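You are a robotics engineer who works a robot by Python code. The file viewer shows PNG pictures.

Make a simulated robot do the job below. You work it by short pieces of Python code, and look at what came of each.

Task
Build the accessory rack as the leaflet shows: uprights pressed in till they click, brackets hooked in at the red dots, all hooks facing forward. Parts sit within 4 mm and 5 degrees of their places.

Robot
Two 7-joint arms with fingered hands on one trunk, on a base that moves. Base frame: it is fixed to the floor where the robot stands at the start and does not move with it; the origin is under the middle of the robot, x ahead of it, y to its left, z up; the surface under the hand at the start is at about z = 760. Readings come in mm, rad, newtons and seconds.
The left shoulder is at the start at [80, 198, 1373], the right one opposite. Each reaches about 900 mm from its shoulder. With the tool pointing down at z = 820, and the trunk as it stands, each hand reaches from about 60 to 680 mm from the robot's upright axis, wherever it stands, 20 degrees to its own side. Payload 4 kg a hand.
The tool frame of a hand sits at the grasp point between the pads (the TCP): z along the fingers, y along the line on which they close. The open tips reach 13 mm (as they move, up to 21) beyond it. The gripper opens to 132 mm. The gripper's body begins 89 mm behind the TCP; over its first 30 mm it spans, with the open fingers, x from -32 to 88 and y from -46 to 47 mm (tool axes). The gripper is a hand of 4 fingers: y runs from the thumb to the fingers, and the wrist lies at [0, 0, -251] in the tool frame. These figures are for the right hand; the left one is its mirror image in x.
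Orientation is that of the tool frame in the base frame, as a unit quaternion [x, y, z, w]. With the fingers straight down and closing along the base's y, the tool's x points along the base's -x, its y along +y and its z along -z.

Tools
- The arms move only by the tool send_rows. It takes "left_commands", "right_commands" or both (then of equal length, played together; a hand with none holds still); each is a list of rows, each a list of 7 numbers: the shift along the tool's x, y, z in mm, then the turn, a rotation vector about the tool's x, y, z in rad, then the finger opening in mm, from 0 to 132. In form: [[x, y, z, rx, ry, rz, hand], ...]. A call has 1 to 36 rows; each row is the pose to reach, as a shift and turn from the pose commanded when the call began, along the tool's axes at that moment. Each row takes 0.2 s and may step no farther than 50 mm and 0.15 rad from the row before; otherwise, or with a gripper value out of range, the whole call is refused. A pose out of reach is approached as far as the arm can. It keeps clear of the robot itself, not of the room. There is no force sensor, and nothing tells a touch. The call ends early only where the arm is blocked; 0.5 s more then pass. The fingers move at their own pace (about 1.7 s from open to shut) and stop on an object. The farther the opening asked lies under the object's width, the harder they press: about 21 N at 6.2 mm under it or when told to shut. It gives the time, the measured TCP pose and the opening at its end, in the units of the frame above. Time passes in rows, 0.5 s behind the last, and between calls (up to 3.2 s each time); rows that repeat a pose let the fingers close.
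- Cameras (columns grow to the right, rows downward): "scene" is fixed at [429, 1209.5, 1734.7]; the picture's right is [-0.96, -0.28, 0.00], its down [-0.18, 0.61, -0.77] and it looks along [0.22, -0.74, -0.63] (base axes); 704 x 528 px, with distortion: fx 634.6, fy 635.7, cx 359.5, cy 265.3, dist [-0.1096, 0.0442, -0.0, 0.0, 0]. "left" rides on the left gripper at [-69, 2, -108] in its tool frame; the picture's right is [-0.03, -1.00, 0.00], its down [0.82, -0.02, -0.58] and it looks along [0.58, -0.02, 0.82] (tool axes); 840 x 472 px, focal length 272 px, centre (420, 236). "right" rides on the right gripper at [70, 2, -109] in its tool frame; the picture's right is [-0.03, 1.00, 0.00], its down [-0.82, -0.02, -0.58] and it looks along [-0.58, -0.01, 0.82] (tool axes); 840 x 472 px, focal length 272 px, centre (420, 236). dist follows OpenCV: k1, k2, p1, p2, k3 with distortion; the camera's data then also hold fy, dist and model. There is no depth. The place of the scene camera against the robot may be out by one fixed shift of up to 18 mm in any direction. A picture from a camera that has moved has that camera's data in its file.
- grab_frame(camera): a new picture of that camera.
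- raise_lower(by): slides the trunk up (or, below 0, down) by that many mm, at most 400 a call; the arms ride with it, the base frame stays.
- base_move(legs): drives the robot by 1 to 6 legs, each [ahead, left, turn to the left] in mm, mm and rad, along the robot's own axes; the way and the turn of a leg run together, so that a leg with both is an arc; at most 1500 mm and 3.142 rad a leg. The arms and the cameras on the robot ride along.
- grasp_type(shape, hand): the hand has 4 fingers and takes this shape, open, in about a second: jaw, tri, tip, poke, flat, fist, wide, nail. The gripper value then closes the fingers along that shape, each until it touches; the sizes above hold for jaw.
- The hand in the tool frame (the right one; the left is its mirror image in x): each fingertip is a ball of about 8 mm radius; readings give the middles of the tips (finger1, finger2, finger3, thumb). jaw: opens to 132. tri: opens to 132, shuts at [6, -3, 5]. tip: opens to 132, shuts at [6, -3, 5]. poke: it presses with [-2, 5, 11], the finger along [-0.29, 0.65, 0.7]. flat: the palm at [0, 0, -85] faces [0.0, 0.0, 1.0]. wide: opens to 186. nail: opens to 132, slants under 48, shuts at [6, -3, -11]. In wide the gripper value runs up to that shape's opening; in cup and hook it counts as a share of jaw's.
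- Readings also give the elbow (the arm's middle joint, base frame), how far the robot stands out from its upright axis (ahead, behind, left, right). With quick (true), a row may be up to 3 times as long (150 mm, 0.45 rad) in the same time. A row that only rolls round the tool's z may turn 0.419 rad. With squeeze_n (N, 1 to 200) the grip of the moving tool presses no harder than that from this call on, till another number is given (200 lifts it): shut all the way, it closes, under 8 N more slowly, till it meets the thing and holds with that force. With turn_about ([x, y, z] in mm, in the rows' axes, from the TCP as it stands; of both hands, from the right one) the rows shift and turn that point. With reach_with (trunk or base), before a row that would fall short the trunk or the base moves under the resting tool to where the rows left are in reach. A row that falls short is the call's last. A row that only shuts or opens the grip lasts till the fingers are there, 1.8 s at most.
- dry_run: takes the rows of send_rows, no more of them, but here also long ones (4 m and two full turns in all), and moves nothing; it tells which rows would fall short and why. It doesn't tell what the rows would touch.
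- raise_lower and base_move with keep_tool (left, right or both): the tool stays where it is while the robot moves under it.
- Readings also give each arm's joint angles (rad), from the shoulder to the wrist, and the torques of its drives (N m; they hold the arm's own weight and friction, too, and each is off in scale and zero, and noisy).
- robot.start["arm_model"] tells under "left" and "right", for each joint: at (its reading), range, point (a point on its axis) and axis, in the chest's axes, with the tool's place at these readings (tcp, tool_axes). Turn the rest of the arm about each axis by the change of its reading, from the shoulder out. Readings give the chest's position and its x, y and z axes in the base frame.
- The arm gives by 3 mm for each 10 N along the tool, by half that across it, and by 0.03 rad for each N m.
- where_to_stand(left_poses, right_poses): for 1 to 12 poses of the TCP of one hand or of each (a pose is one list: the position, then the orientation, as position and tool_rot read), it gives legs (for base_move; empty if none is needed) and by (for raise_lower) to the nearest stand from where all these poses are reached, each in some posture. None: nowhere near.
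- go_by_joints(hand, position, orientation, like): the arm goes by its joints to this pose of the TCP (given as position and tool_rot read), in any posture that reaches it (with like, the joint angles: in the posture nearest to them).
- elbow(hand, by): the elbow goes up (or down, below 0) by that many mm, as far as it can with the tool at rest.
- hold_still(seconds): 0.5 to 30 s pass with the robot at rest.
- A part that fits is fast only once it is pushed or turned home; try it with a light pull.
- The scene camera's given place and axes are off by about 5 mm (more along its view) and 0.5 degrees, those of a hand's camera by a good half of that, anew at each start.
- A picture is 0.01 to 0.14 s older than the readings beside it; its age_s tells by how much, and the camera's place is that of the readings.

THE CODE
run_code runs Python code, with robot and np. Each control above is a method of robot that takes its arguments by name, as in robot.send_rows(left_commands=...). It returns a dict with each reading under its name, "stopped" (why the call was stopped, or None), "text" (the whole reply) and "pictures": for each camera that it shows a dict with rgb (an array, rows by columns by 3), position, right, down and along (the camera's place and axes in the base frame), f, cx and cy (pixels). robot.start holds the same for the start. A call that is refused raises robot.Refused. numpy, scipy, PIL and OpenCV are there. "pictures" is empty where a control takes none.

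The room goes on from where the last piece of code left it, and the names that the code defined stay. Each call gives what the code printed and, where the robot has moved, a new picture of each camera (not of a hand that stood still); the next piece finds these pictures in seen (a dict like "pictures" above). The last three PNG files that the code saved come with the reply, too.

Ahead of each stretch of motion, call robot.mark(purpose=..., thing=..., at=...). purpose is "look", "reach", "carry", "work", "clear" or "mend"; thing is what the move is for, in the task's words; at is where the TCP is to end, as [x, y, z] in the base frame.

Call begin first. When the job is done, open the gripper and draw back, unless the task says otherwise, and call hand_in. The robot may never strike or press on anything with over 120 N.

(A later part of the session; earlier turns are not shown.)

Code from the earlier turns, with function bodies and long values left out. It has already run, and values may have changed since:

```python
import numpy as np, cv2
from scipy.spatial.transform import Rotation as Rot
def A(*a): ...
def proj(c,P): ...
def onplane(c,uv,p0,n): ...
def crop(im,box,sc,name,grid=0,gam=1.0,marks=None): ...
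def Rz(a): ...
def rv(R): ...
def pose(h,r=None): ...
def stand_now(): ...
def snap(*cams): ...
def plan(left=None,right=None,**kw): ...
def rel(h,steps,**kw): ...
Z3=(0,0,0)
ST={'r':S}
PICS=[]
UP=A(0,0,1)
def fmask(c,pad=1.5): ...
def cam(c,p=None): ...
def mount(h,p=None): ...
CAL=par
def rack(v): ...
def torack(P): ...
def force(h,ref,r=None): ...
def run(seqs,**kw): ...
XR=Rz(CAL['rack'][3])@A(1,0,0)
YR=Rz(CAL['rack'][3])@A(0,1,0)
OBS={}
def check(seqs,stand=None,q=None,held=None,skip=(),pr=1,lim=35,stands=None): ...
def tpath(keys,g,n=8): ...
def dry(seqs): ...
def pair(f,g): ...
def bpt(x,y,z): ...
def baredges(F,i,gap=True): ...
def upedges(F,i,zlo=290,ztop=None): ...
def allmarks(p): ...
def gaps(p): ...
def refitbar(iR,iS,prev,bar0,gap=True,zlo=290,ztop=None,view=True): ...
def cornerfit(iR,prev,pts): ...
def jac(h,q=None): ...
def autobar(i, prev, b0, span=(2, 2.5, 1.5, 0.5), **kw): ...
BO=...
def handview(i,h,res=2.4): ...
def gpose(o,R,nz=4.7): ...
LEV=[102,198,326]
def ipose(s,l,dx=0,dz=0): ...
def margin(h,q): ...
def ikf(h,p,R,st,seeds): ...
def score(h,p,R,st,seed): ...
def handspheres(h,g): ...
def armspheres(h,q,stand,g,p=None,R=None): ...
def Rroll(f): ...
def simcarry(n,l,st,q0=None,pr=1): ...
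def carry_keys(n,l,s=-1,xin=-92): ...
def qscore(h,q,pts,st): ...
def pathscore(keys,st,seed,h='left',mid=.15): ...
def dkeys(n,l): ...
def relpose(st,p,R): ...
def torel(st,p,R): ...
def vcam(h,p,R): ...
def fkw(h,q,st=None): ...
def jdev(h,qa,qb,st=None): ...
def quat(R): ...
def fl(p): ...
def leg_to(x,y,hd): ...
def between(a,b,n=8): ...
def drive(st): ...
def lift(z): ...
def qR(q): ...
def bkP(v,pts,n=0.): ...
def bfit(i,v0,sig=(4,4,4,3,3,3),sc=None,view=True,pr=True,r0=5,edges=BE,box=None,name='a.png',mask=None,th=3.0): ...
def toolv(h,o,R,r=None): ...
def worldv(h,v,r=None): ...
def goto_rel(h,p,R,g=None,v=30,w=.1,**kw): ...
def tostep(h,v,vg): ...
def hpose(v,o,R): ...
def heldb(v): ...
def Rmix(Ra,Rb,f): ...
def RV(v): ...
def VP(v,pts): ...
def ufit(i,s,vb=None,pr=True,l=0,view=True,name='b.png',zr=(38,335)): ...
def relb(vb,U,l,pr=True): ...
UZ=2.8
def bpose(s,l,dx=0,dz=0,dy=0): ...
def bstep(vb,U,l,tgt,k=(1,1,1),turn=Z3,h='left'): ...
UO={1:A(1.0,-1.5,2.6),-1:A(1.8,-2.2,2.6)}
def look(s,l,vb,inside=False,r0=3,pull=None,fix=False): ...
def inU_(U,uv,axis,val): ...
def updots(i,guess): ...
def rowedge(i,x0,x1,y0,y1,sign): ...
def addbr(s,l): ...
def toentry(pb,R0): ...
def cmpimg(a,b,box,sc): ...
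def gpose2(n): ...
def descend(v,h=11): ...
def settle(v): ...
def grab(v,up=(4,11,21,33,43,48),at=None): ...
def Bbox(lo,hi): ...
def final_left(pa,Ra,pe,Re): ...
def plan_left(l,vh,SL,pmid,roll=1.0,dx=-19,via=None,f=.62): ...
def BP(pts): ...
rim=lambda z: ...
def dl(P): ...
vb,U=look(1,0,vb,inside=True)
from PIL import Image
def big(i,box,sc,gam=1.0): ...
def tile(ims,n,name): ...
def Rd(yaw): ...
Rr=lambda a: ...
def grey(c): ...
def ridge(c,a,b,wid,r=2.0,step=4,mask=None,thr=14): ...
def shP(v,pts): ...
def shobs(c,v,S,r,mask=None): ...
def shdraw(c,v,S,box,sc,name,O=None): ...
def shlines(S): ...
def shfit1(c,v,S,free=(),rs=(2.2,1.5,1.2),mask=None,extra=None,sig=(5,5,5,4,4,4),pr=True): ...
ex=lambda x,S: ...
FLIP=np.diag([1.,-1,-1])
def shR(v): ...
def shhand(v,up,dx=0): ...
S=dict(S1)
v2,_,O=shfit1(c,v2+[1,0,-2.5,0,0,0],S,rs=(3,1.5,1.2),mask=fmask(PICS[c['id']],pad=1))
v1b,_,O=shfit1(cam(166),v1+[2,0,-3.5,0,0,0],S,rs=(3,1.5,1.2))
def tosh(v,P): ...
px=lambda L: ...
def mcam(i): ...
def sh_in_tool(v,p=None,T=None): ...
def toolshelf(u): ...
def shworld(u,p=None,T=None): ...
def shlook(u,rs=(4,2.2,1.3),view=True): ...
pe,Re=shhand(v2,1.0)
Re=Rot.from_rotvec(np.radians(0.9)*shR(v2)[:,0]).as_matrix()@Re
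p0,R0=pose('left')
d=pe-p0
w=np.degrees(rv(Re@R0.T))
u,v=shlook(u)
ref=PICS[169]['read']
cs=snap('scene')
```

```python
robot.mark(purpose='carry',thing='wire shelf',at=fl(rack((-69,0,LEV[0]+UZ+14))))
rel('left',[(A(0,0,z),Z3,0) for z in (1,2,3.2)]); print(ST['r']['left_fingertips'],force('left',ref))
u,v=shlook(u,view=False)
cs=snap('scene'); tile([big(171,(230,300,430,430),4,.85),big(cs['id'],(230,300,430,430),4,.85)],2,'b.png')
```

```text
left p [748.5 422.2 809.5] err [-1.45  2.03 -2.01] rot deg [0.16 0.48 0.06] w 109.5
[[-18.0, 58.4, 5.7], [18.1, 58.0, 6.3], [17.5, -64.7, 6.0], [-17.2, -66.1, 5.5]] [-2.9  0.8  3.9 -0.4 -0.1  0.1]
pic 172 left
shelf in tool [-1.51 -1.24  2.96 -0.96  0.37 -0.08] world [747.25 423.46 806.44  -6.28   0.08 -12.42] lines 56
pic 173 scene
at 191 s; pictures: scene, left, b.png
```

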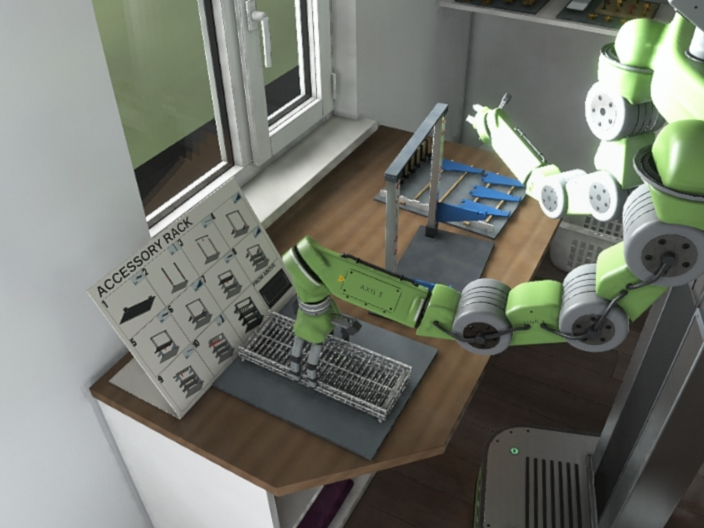

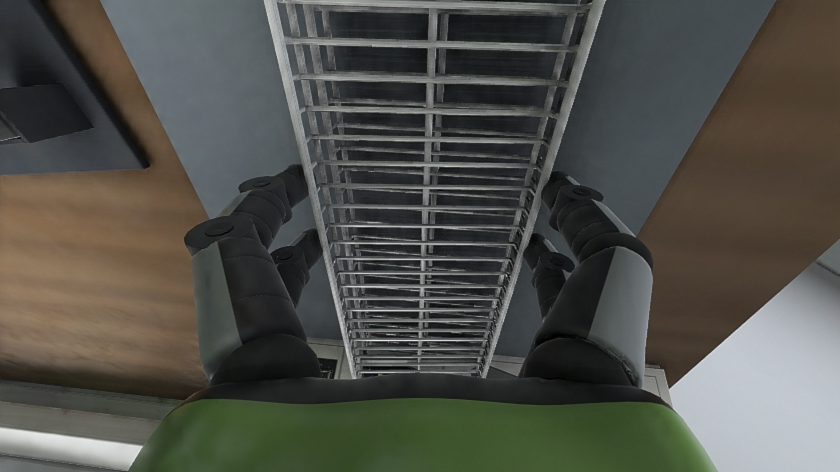

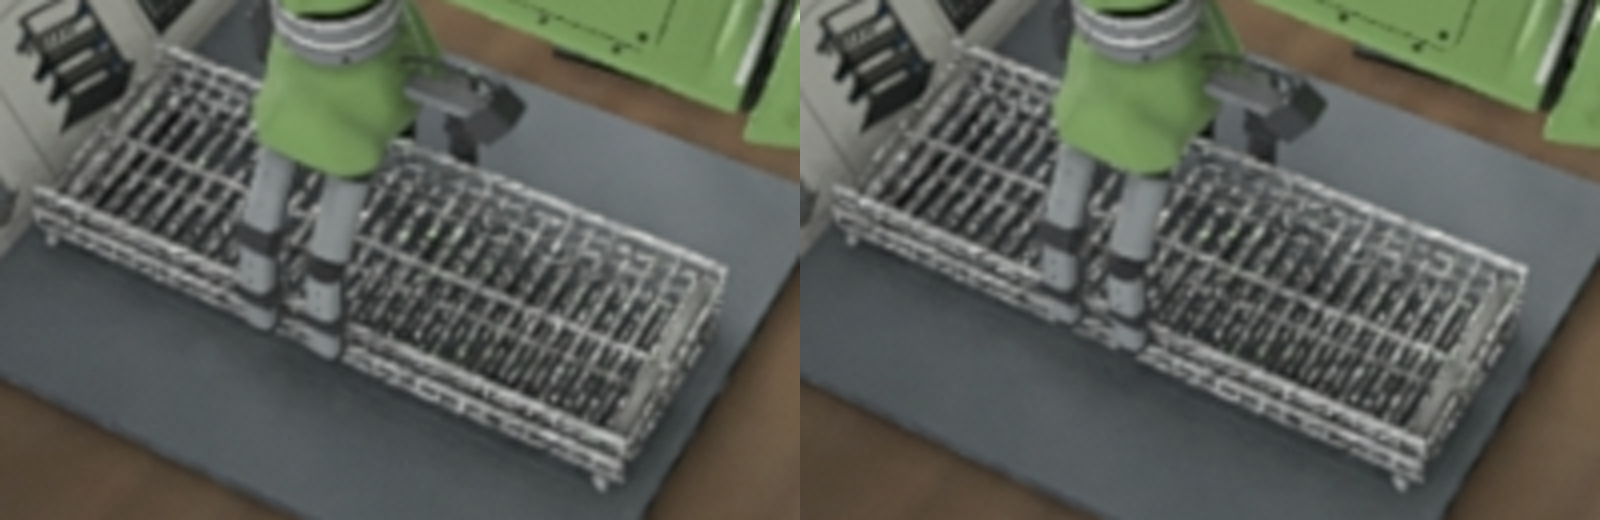

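```python
rel('left',[(A(0,0,z),Z3,0) for z in (1.3,2.6,4)]); print(ST['r']['left_fingertips'],force('left',ref))
u,v=shlook(u,view=False)
cs=snap('scene'); tile([big(171,(230,300,430,430),4,.85),big(cs['id'],(230,300,430,430),4,.85)],2,'b.png')
```

```text
left p [747.4 423.1 813.8] err [-2.55  2.93 -1.71] rot deg [0.04 0.51 0.28] w 109.3
[[-18.0, 58.4, 5.7], [18.1, 58.0, 6.3], [17.3, -63.9, 6.3], [-17.2, -66.1, 5.5]] [ 0.9  1.1  2.6 -0.3  0.2 -0. ]
pic 174 left
shelf in tool [-0.11 -0.39  2.82 -0.87  0.38  0.09] world [747.33 423.24 810.95  -6.3    0.05 -12.36] lines 56
pic 175 scene
at 192 s; pictures: scene, left, b.png
```

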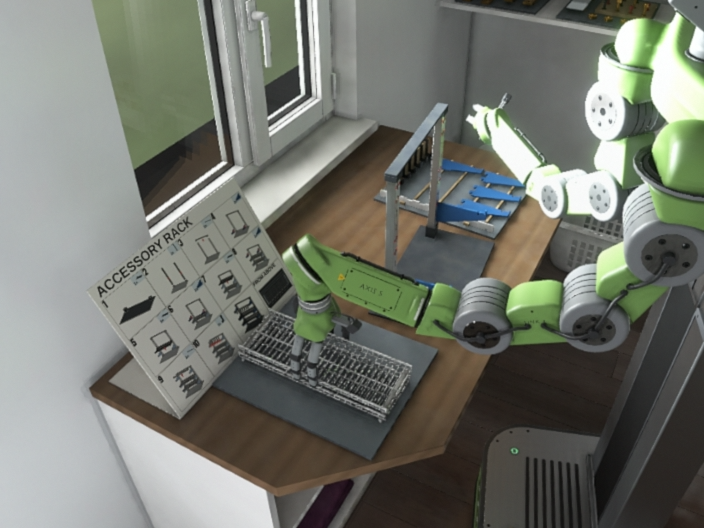

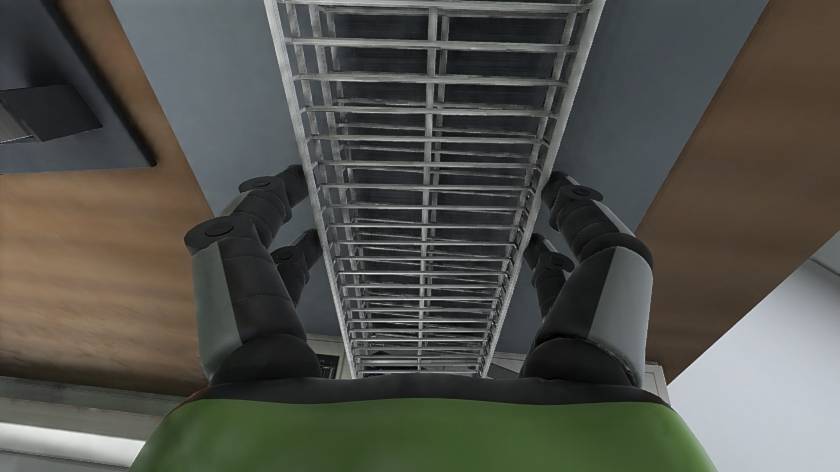

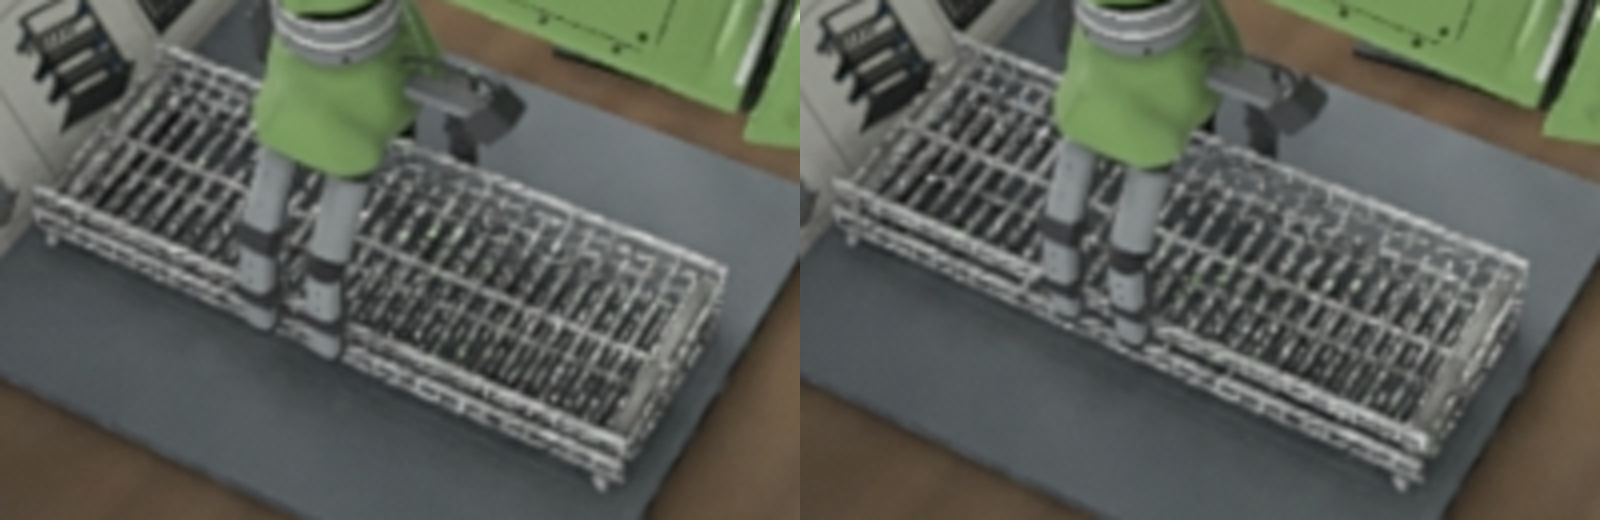

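```python
def shtool(i,u,rs=(3,2,1.3),view=False,sig=(5,5,5,4,4,4)):
    M=mcam(i); v,_,O=shfit1(M,toolshelf(u),S,rs=rs,mask=fmask(PICS[i],pad=1),pr=False,sig=sig); u=sh_in_tool(v,Z3,np.eye(3))
    if view: shdraw(M,v,S,(200,0,640,390),3,'a.png',O)
    print('pic',i,'shelf in tool',u,'lines',len(O)); return u
for i in (169,170,172,174): uh=shtool(i,u)
def heldsh(u):
    P=[(x,y,z,2.5) for x in np.linspace(-168,168,29) for y,z in((-54,0),(54,0),(-52,-12),(52,-12),(0,-12),(26,-12),(-26,-12))]+[(x,y,-20,3) for x in(-158,158) for y in np.linspace(-50,50,9)]
    P=np.array(P); return np.c_[shP(toolshelf(u),P[:,:3]),P[:,3]]
print(heldb(vb)[:3])
def shplace(u,l,dx=-69,dy=0,dz=0):
    Rw=Rz(CAL['rack'][3]+90)@FLIP; T=Rw@Rot.from_rotvec(np.radians(u[3:])).as_matrix().T
    return rack((dx,dy,LEV[l]+UZ+14.1+dz))-T@u[:3],T
OBS['shelves']=Bbox((-52,22,767),(290,140,793)); 
for k_ in('rim1','rim2','rim3'): OBS.pop(k_,None)
p0,R0=pose('left'); pe,Re=shplace(uh,0,dx=-74,dz=26); print(pe)
keys=[(p0,R0),(p0+A(-3,0,22),Rmix(R0,Rd(-12.4),.5)),(A(690,425,872),Rd(2)),(A(590,385,903),Rd(46)),(A(556,280,914),Rd(74)),(A(562,160,914),Rd(82)),(pe,Re)]
s1=plan(left=tpath(keys,0),v=36,w=.11)
Q,i1,W=check(s1,held={'left':heldsh(uh)},lim=45); dry(s1)
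for s in s1['left']: print(np.round(s[0]),round(np.degrees(np.arctan2(s[1][1,0],s[1][0,0]))))
```

```text
pic 169 shelf in tool [-0.66 -2.07  1.72 -0.83  0.12 -0.03] lines 56
pic 170 shelf in tool [-0.88 -2.51  1.75 -0.88  0.07 -0.01] lines 56
pic 172 shelf in tool [-0.81 -1.52  2.74 -0.93  0.27  0.02] lines 41
pic 174 shelf in tool [-0.77 -1.39  2.8  -0.89  0.28 -0.06] lines 43
[[-69.51  21.29   6.67   3.  ]
 [-67.37  -0.6    6.79   3.  ]
 [ -6.03  19.47   6.71   3.  ]]
[576.54  73.17 913.91]
left rows 22 {'err': 6.47, 'dq': 0.2, 'q6': 2.42, 'lim': 0.03} q [-0.91  0.3   1.11  0.53  1.04 -2.55  1.73]
  clear: left/held/upR 8@21; left/held/upL 8@21; left/held/shelves 11@0; left/held/br10 13@10; left/held/br-10 14@20; left/wrist/bar 18@21; left/neck/bar 19@21; left/finger/br10 27@15; left/finger/shelves 28@0; left/held/leaflet 28@0; left/forearm/bar 40@21; left/column 42@6; left/finger/upL 43@17; left/held/table 44@0; arms 71@(21, 'held', 'forearm')
DRY ['every row is in reach']
[744. 423. 835.] -12
[723. 424. 856.] -8
[702. 425. 868.] -2
[682. 425. 874.] 5
[664. 423. 879.] 11
[647. 420. 884.] 17
[633. 416. 889.] 23
[619. 410. 893.] 30
[608. 402. 897.] 36
[597. 392. 901.] 42
[587. 380. 904.] 48
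[578. 364. 907.] 54
[569. 344. 910.] 61
[563. 319. 912.] 67
[558. 288. 913.] 73
[556. 253. 914.] 77
[557. 217. 914.] 80
[560. 182. 914.] 81
[564. 147. 914.] 82
[569. 114. 914.] 83
[574.  85. 914.] 83
[577.  73. 914.] 83
at 192 s; pictures: scene
```

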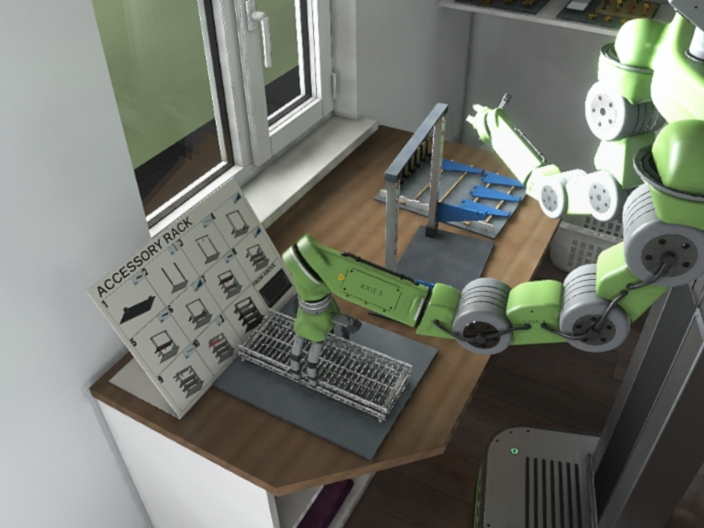

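```python
pe,Re=shplace(uh,0,dx=-77,dz=27)
keys=[(p0,R0),(p0+A(-2,0,22),Rmix(R0,Rd(-12.4),.4)),(A(690,425,872),Rd(2)),(A(592,385,905),Rd(46)),(A(558,280,917),Rd(74)),(A(562,160,917),Rd(82)),(pe,Re)]
s1=plan(left=tpath(keys,0),v=36,w=.11)
s1['left']=[(p0+7*UP,R0,0)]+s1['left']
Q,i1,W=check(s1,held={'left':heldsh(uh)},lim=25); dry(s1)
r=run(s1); print(r['stopped'],r['left_joint angles'],stand_now(),r['left_fingertips'])
c=snap('left'); uh=shtool(c['id'],uh); cs=snap('scene')
Image.fromarray(big(c['id'],(280,250,560,390),5.5,.8)).save('a.png'); Image.fromarray(big(cs['id'],(350,170,530,350),7,.9)).save('b.png')
```

```text
left rows 23 {'err': 8.38, 'dq': 0.21, 'q6': 2.36, 'lim': 0.03} q [-0.91  0.29  1.11  0.54  1.05 -2.57  1.74]
  clear: left/held/shelves -4@0; left/held/upR 11@22; left/held/upL 11@22; left/held/br10 13@11; left/finger/shelves 13@0; left/held/br-10 15@21; left/held/leaflet 18@0; left/wrist/bar 21@22; left/neck/bar 22@22; left/column 42@7; arms 68@(22, 'held', 'forearm')
DRY ['every row is in reach']
left err [-1.76 -1.42  0.39] rot deg [ 0.47 -0.04 -0.38] w 109.5
None [-0.923, 0.278, 1.203, 0.428, 0.974, -2.48, 1.674] (164.6, 246.6, np.float64(5.468852256434509), 1241.5) [[-18.0, 58.4, 5.7], [18.1, 58.0, 6.3], [18.4, -65.5, 6.3], [-17.2, -66.1, 5.5]]
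pic 176 left
pic 176 shelf in tool [-0.87 -2.89  2.95 -0.85 -0.06 -0.07] lines 52
pic 177 scene
at 197 s; pictures: scene, left, a.png, b.png
```

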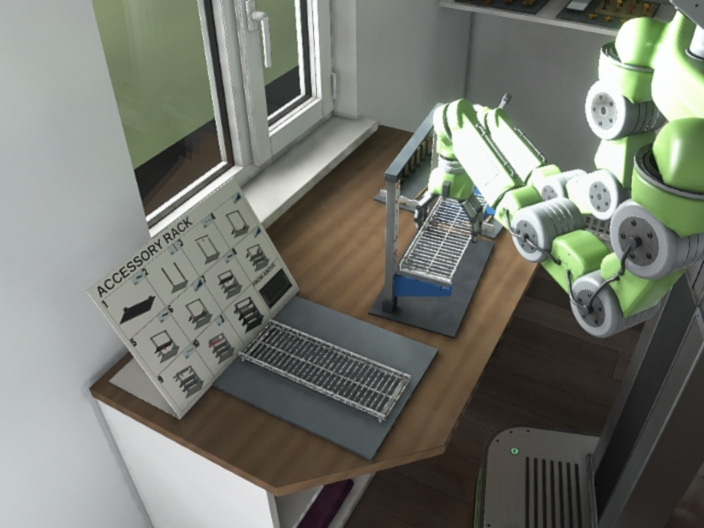

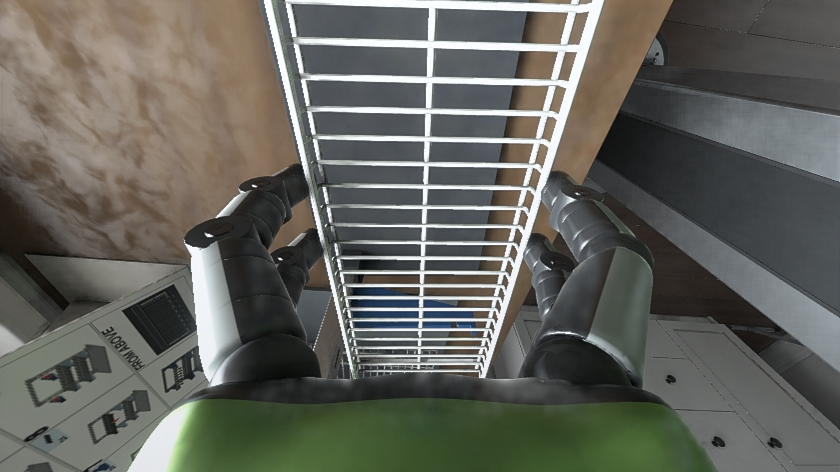

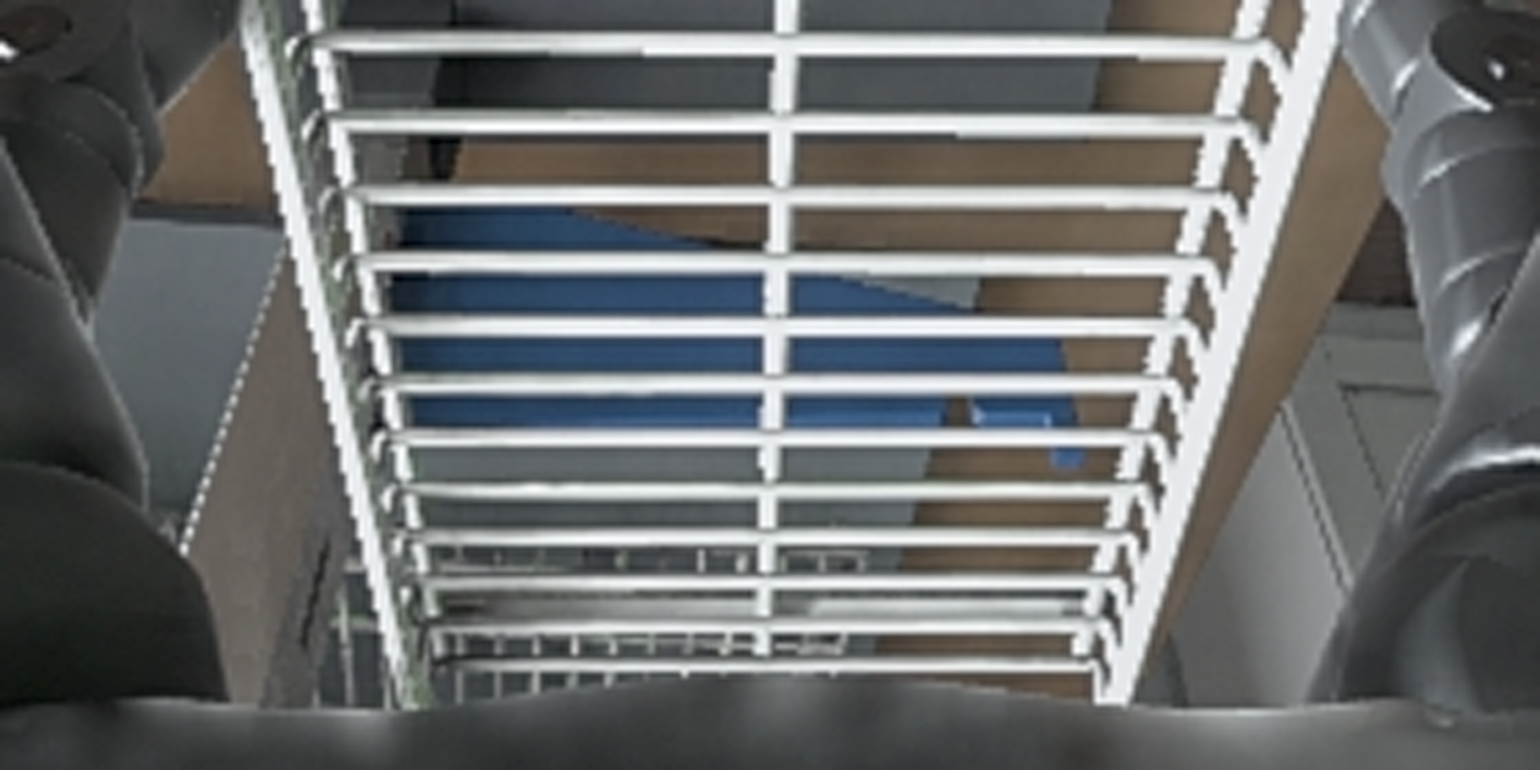

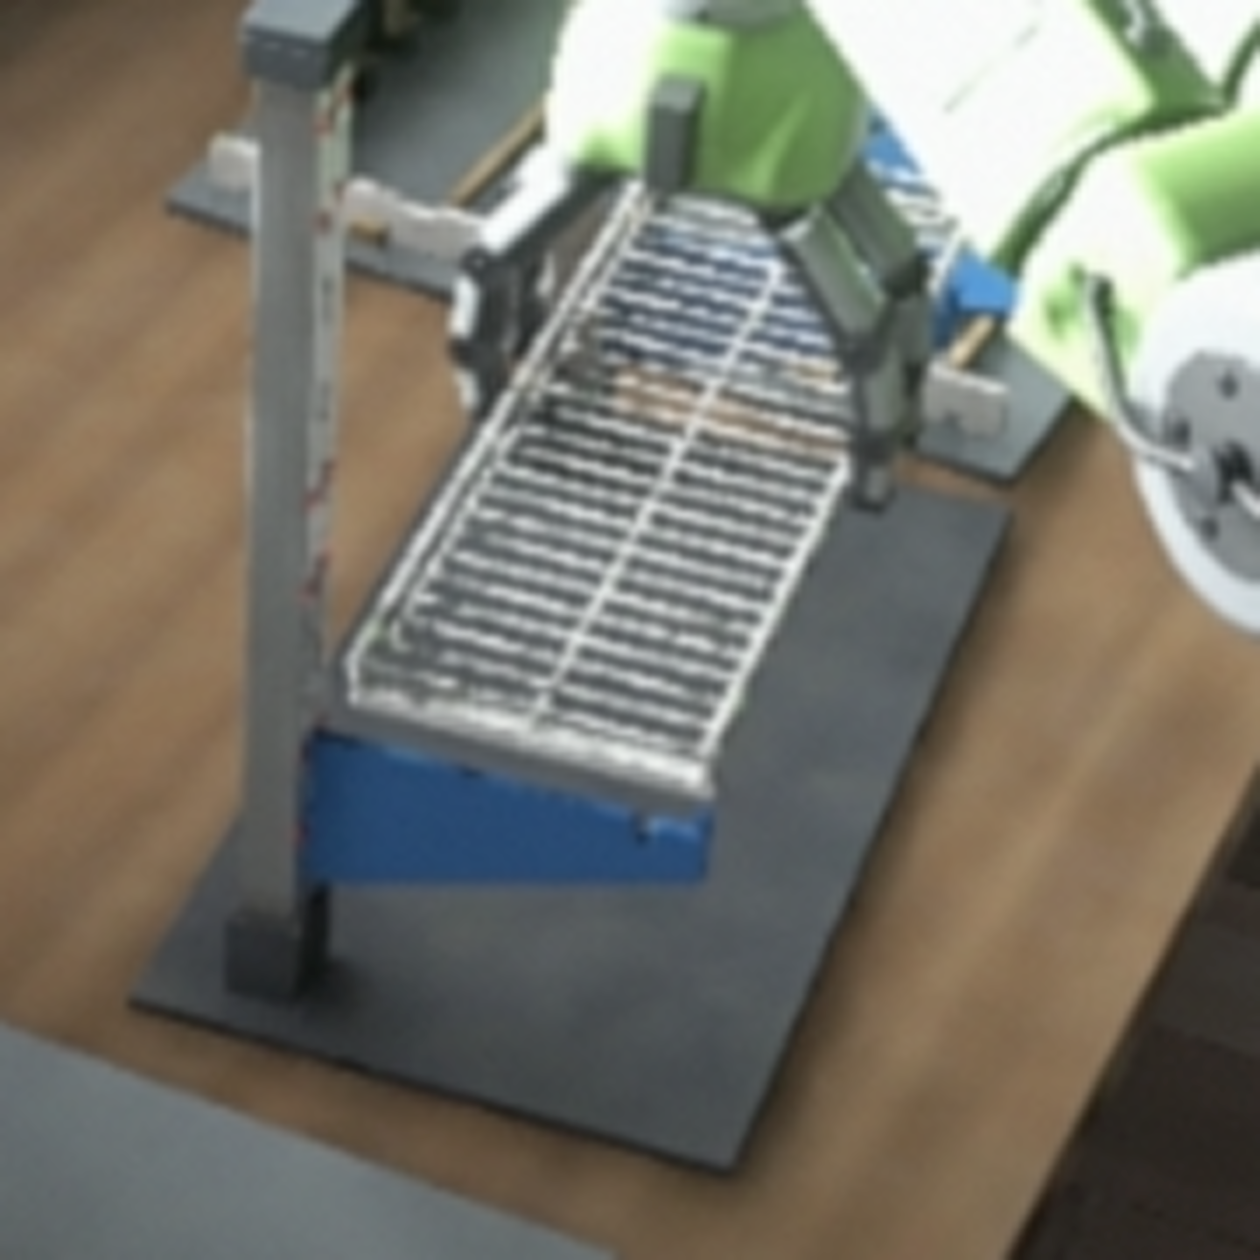

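```python
c=cam(176); v=shworld(uh); print('shelf in rack',torack(v[:3]),np.degrees(rv(shR(v)@Rz(CAL['rack'][3]+90).T)))
print({k:v_ for k,v_ in CAL.items() if not k.startswith('n')})
def brk_world(s,l,dy=-1.5):
    return np.array([rack((-9+u_+UO[s][0],150*s+UO[s][1]+dy,LEV[l]+UZ+v_)) for u_,v_ in np.r_[BO,BO[:1]] if u_<=0])
mk=[proj(c,brk_world(1,0))]
for x,y in((-9,137.5),(9,137.5),(-9,162.5)): mk.append(proj(c,np.array([rack((x+UO[1][0],y+UO[1][1],z)) for z in(35,140)])))
a=crop(c,(300,255,520,385),7,None,marks=mk,gam=.8)
M=mcam(176); mk=[proj(M,shP(toolshelf(uh),[(x,-50,z),(x,-20,z)])) for x,z in((155,-14.1),(155,-22))]+[proj(M,shP(toolshelf(uh),[(x*S['pitch'],20,-S['h']),(x*S['pitch'],50,-S['h'])])) for x in(12,13,14)]
b=crop(M,(340,340,500,385),9.6,None,marks=mk,gam=.8)
tile([a,b],1,'a.png')
cc=cam(166); vv=v1b
for nm,L in (('rib outer',[(400,182),(900,203)]),('line',[(400,222),(900,243)])):
    for z in (-14.1,-18,-22):
        P=np.array([onplane(cc,(340+x/6-.5,y/6-.5),shP(vv,[(0,0,z)])[0],shR(vv)[:,2]) for x,y in L]); print(nm,z,tosh(vv,P)[:,0])
print(tosh(vv,cc['position']))
```

```text
shelf in rack [-80.09  -1.66 146.15] [ 0.13  0.04 -0.37]
{'left': array([-0.77,  1.  , -5.66, -3.26, -1.02, -0.6 ]), 'right': array([-1.69,  1.23, -1.53, -4.91,  2.48, -2.47]), 'scene': array([-3.06,  5.74, -6.84, -0.36,  4.26, -5.73]), 'rack': array([648.53,  64.03, 766.24,  -6.62]), 'pdim': array([ 39.95, 159.95, 179.99]), 'sock': array([149.99,   9.18,  12.7 ,  33.58,   3.  ]), 'uA': array([825.74, 284.65, 168.6 ]), 'uB': array([623.03, 373.93, -11.65]), 'uz': np.float64(785.1558240766382), 'udim': array([32. ,  7.4, 12.6]), '_0left': array([0., 0., 0., 0., 0., 0.]), '_0right': array([0., 0., 0., 0., 0., 0.]), '_0scene': array([0., 0., 0., 0., 0., 0.]), '_0rack': array([646.5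,  62.5, 767. ,  -6.4]), '_0pdim': array([ 40., 160., 180.]), '_0sock': array([150. ,   9.2,  12.7,  33. ,   3. ]), '_0uA': array([823. , 284. , 168.7]), '_0uB': array([621. , 368. , -11.5]), '_0uz': 786.5, '_0udim': array([32. ,  7.4, 12.5]), '_0n2': array([0., 0., 0., 0., 0., 0.]), '_0n4': array([0., 0., 0., 0., 0., 0.]), '_0n5': array([0., 0., 0., 0., 0., 0.]), '_0n7': array([0., 0., 0., 0., 0., 0.]), '_0n8': array([0., 0., 0., 0., 0., 0.]), 'tip': array([ 7.46, -0.1 ]), '_0tip': array([8., 0.]), 'fleft': np.float64(-0.6511952669973406), 'fright': np.float64(0.08156573304735779), 'fscene': np.float64(-0.32659908880759825), '_0fleft': 0.0, '_0fright': 0.0, '_0fscene': 0.0}
rib outer -14.1 [-160.99 -161.61]
rib outer -18 [-161.12 -161.76]
rib outer -22 [-161.26 -161.9 ]
line -14.1 [-157.63 -158.19]
line -18 [-157.71 -158.27]
line -22 [-157.78 -158.36]
[-153.66  -35.13  198.48]
at 197 s; pictures: a.png
```

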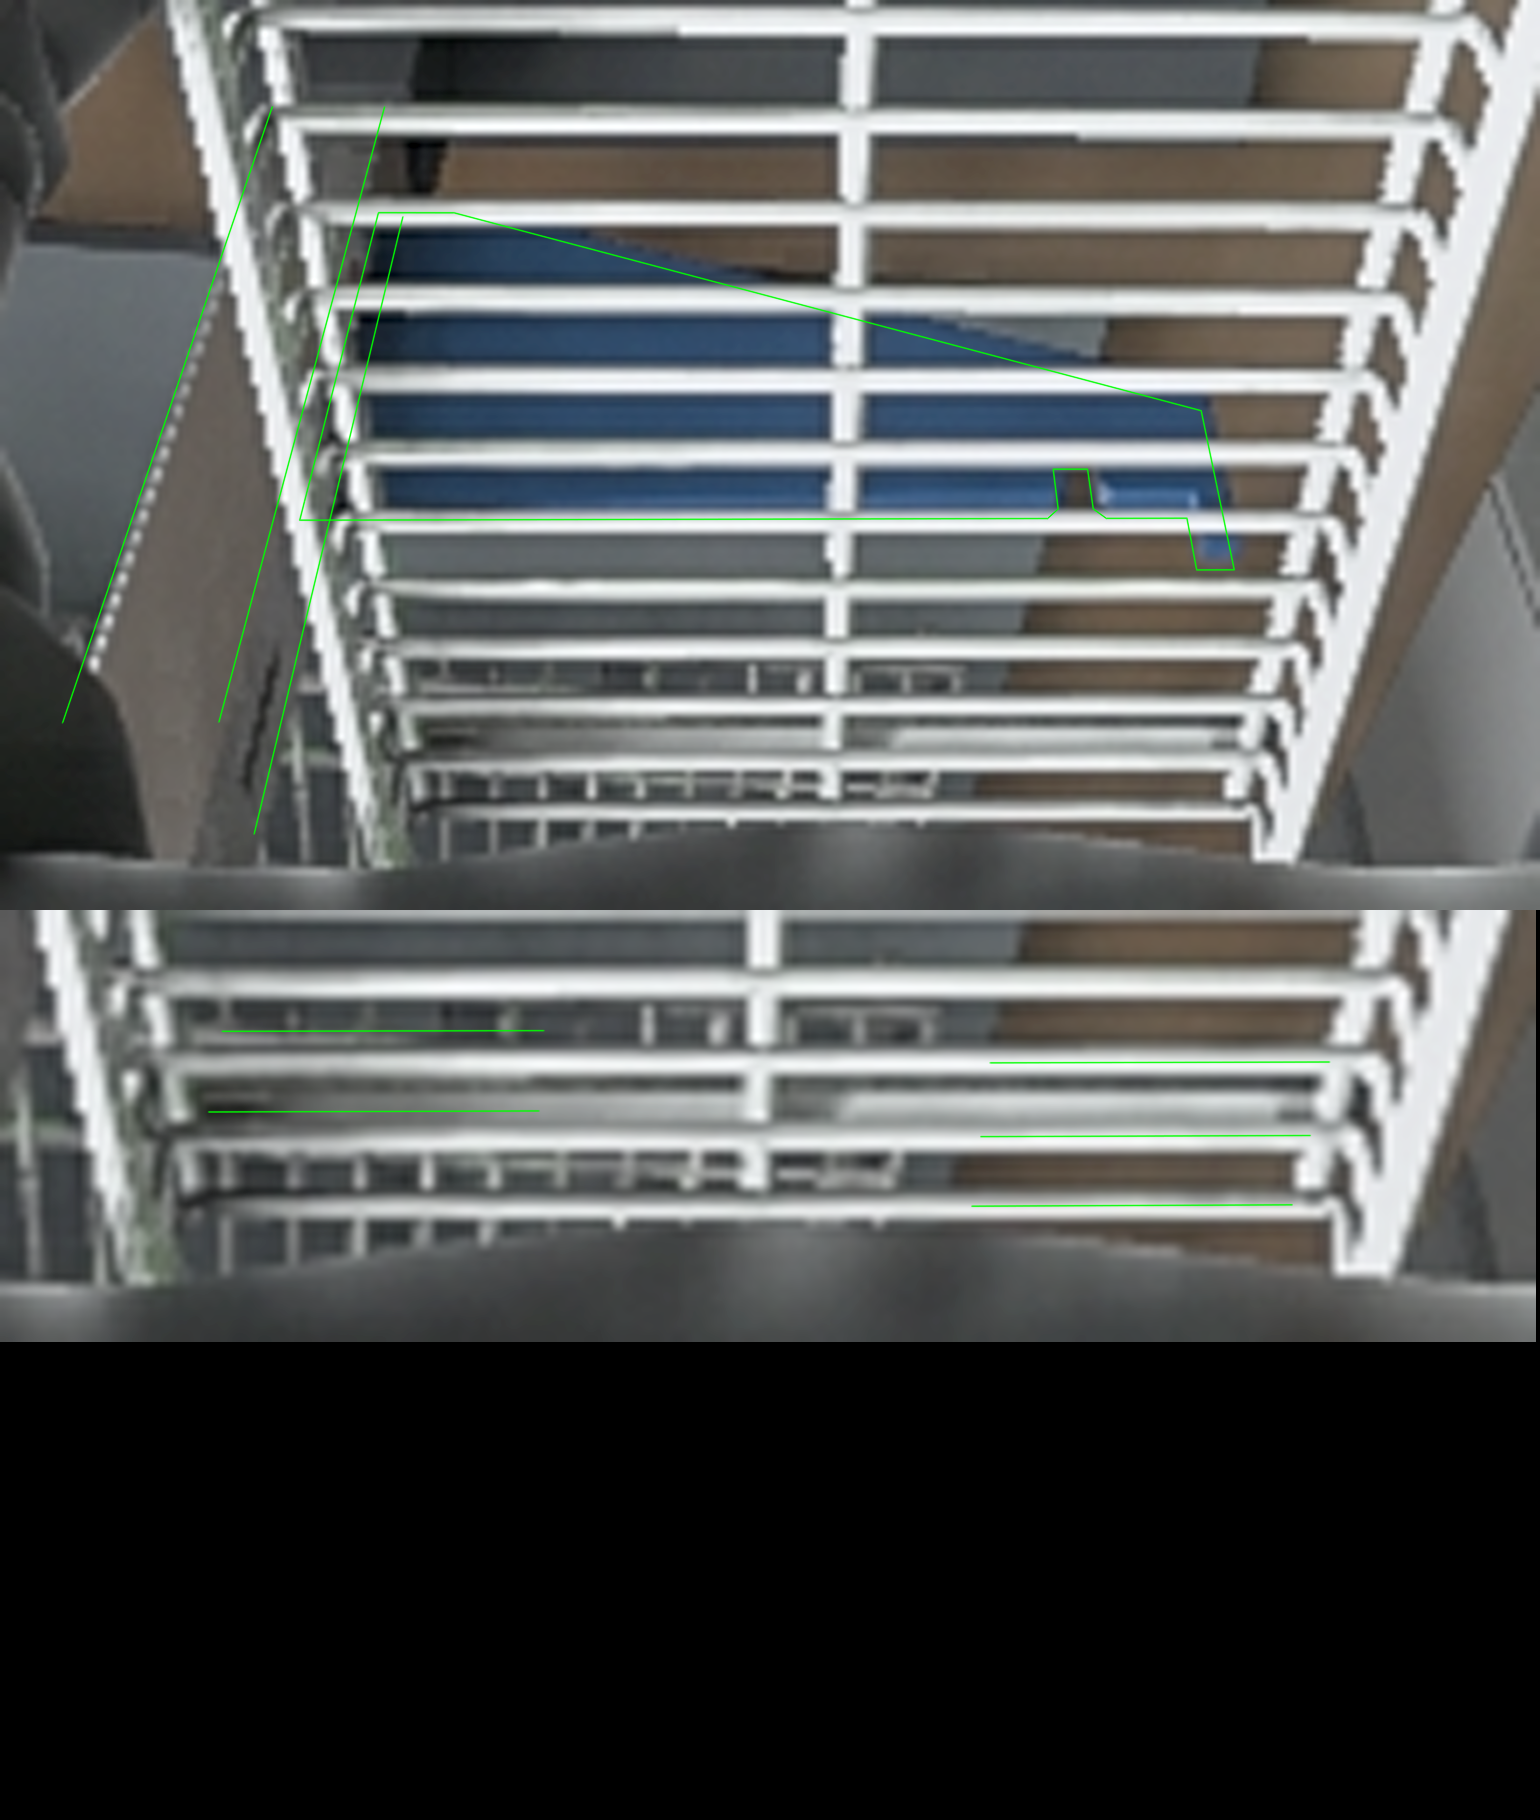

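```python
d=10.3*XR-0.8*YR-15.5*UP; w=A(0,0,.37)
rel('left',[(d*A(.75,.75,.45),w*.7,0),(d,w,0)])
def shrack(i,u):
    c=cam(i); M=mount('left'); T=np.c_[c['right'],c['down'],c['along']]@np.c_[M['right'],M['down'],M['along']].T; p=c['position']-T@A(M['position'])
    for nm,v in (('pic',shworld(u,p,T)),('read',shworld(u))): print(nm,'shelf in rack',torack(v[:3]),np.degrees(Rz(CAL['rack'][3]).T@rv(shR(v)@Rz(CAL['rack'][3]+90).T)))
    return v
c=snap('left'); uh=shtool(c['id'],uh); cs=snap('scene'); v=shrack(c['id'],uh); c=cam(c['id'])
mk=[proj(c,brk_world(1,0))]
for x,y in((-9,137.5),(9,137.5),(-9,162.5)): mk.append(proj(c,np.array([rack((x+UO[1][0],y+UO[1][1],z)) for z in(35,140)])))
tile([crop(c,(300,280,520,385),7,None,gam=.8),crop(c,(300,280,520,385),7,None,marks=mk,gam=.8)],1,'a.png')
cc=cam(cs['id']); mk=[proj(cc,brk_world(1,0,1.5))]+[proj(cc,shP(v,L)) for L in([(-168,54,0),(168,54,0)],[(-168,-54,0),(168,-54,0)],[(-168,0,-12.5),(168,0,-12.5)],[(161.5,-52,-14),(161.5,52,-14),(161.5,52,-22),(161.5,-52,-22)])]
tile([crop(cc,(380,240,470,310),14,None,gam=.9),crop(cc,(380,240,470,310),14,None,marks=mk,gam=.9)],1,'b.png')
```

```text
left p [583.6  69.8 898.9] err [-0.1  -1.74 -0.51] rot deg [ 0.39 -0.12 -0.34] w 109.5
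pic 178 left
pic 178 shelf in tool [-0.79 -3.13  3.27 -0.92  0.06  0.01] lines 56
pic 179 scene
pic shelf in rack [-69.58  -2.29 131.05] [ 0.01 -0.1   0.07]
read shelf in rack [-68.34  -2.53 129.43] [ 0.17 -0.1  -0.04]
at 198 s; pictures: scene, left, a.png, b.png
```

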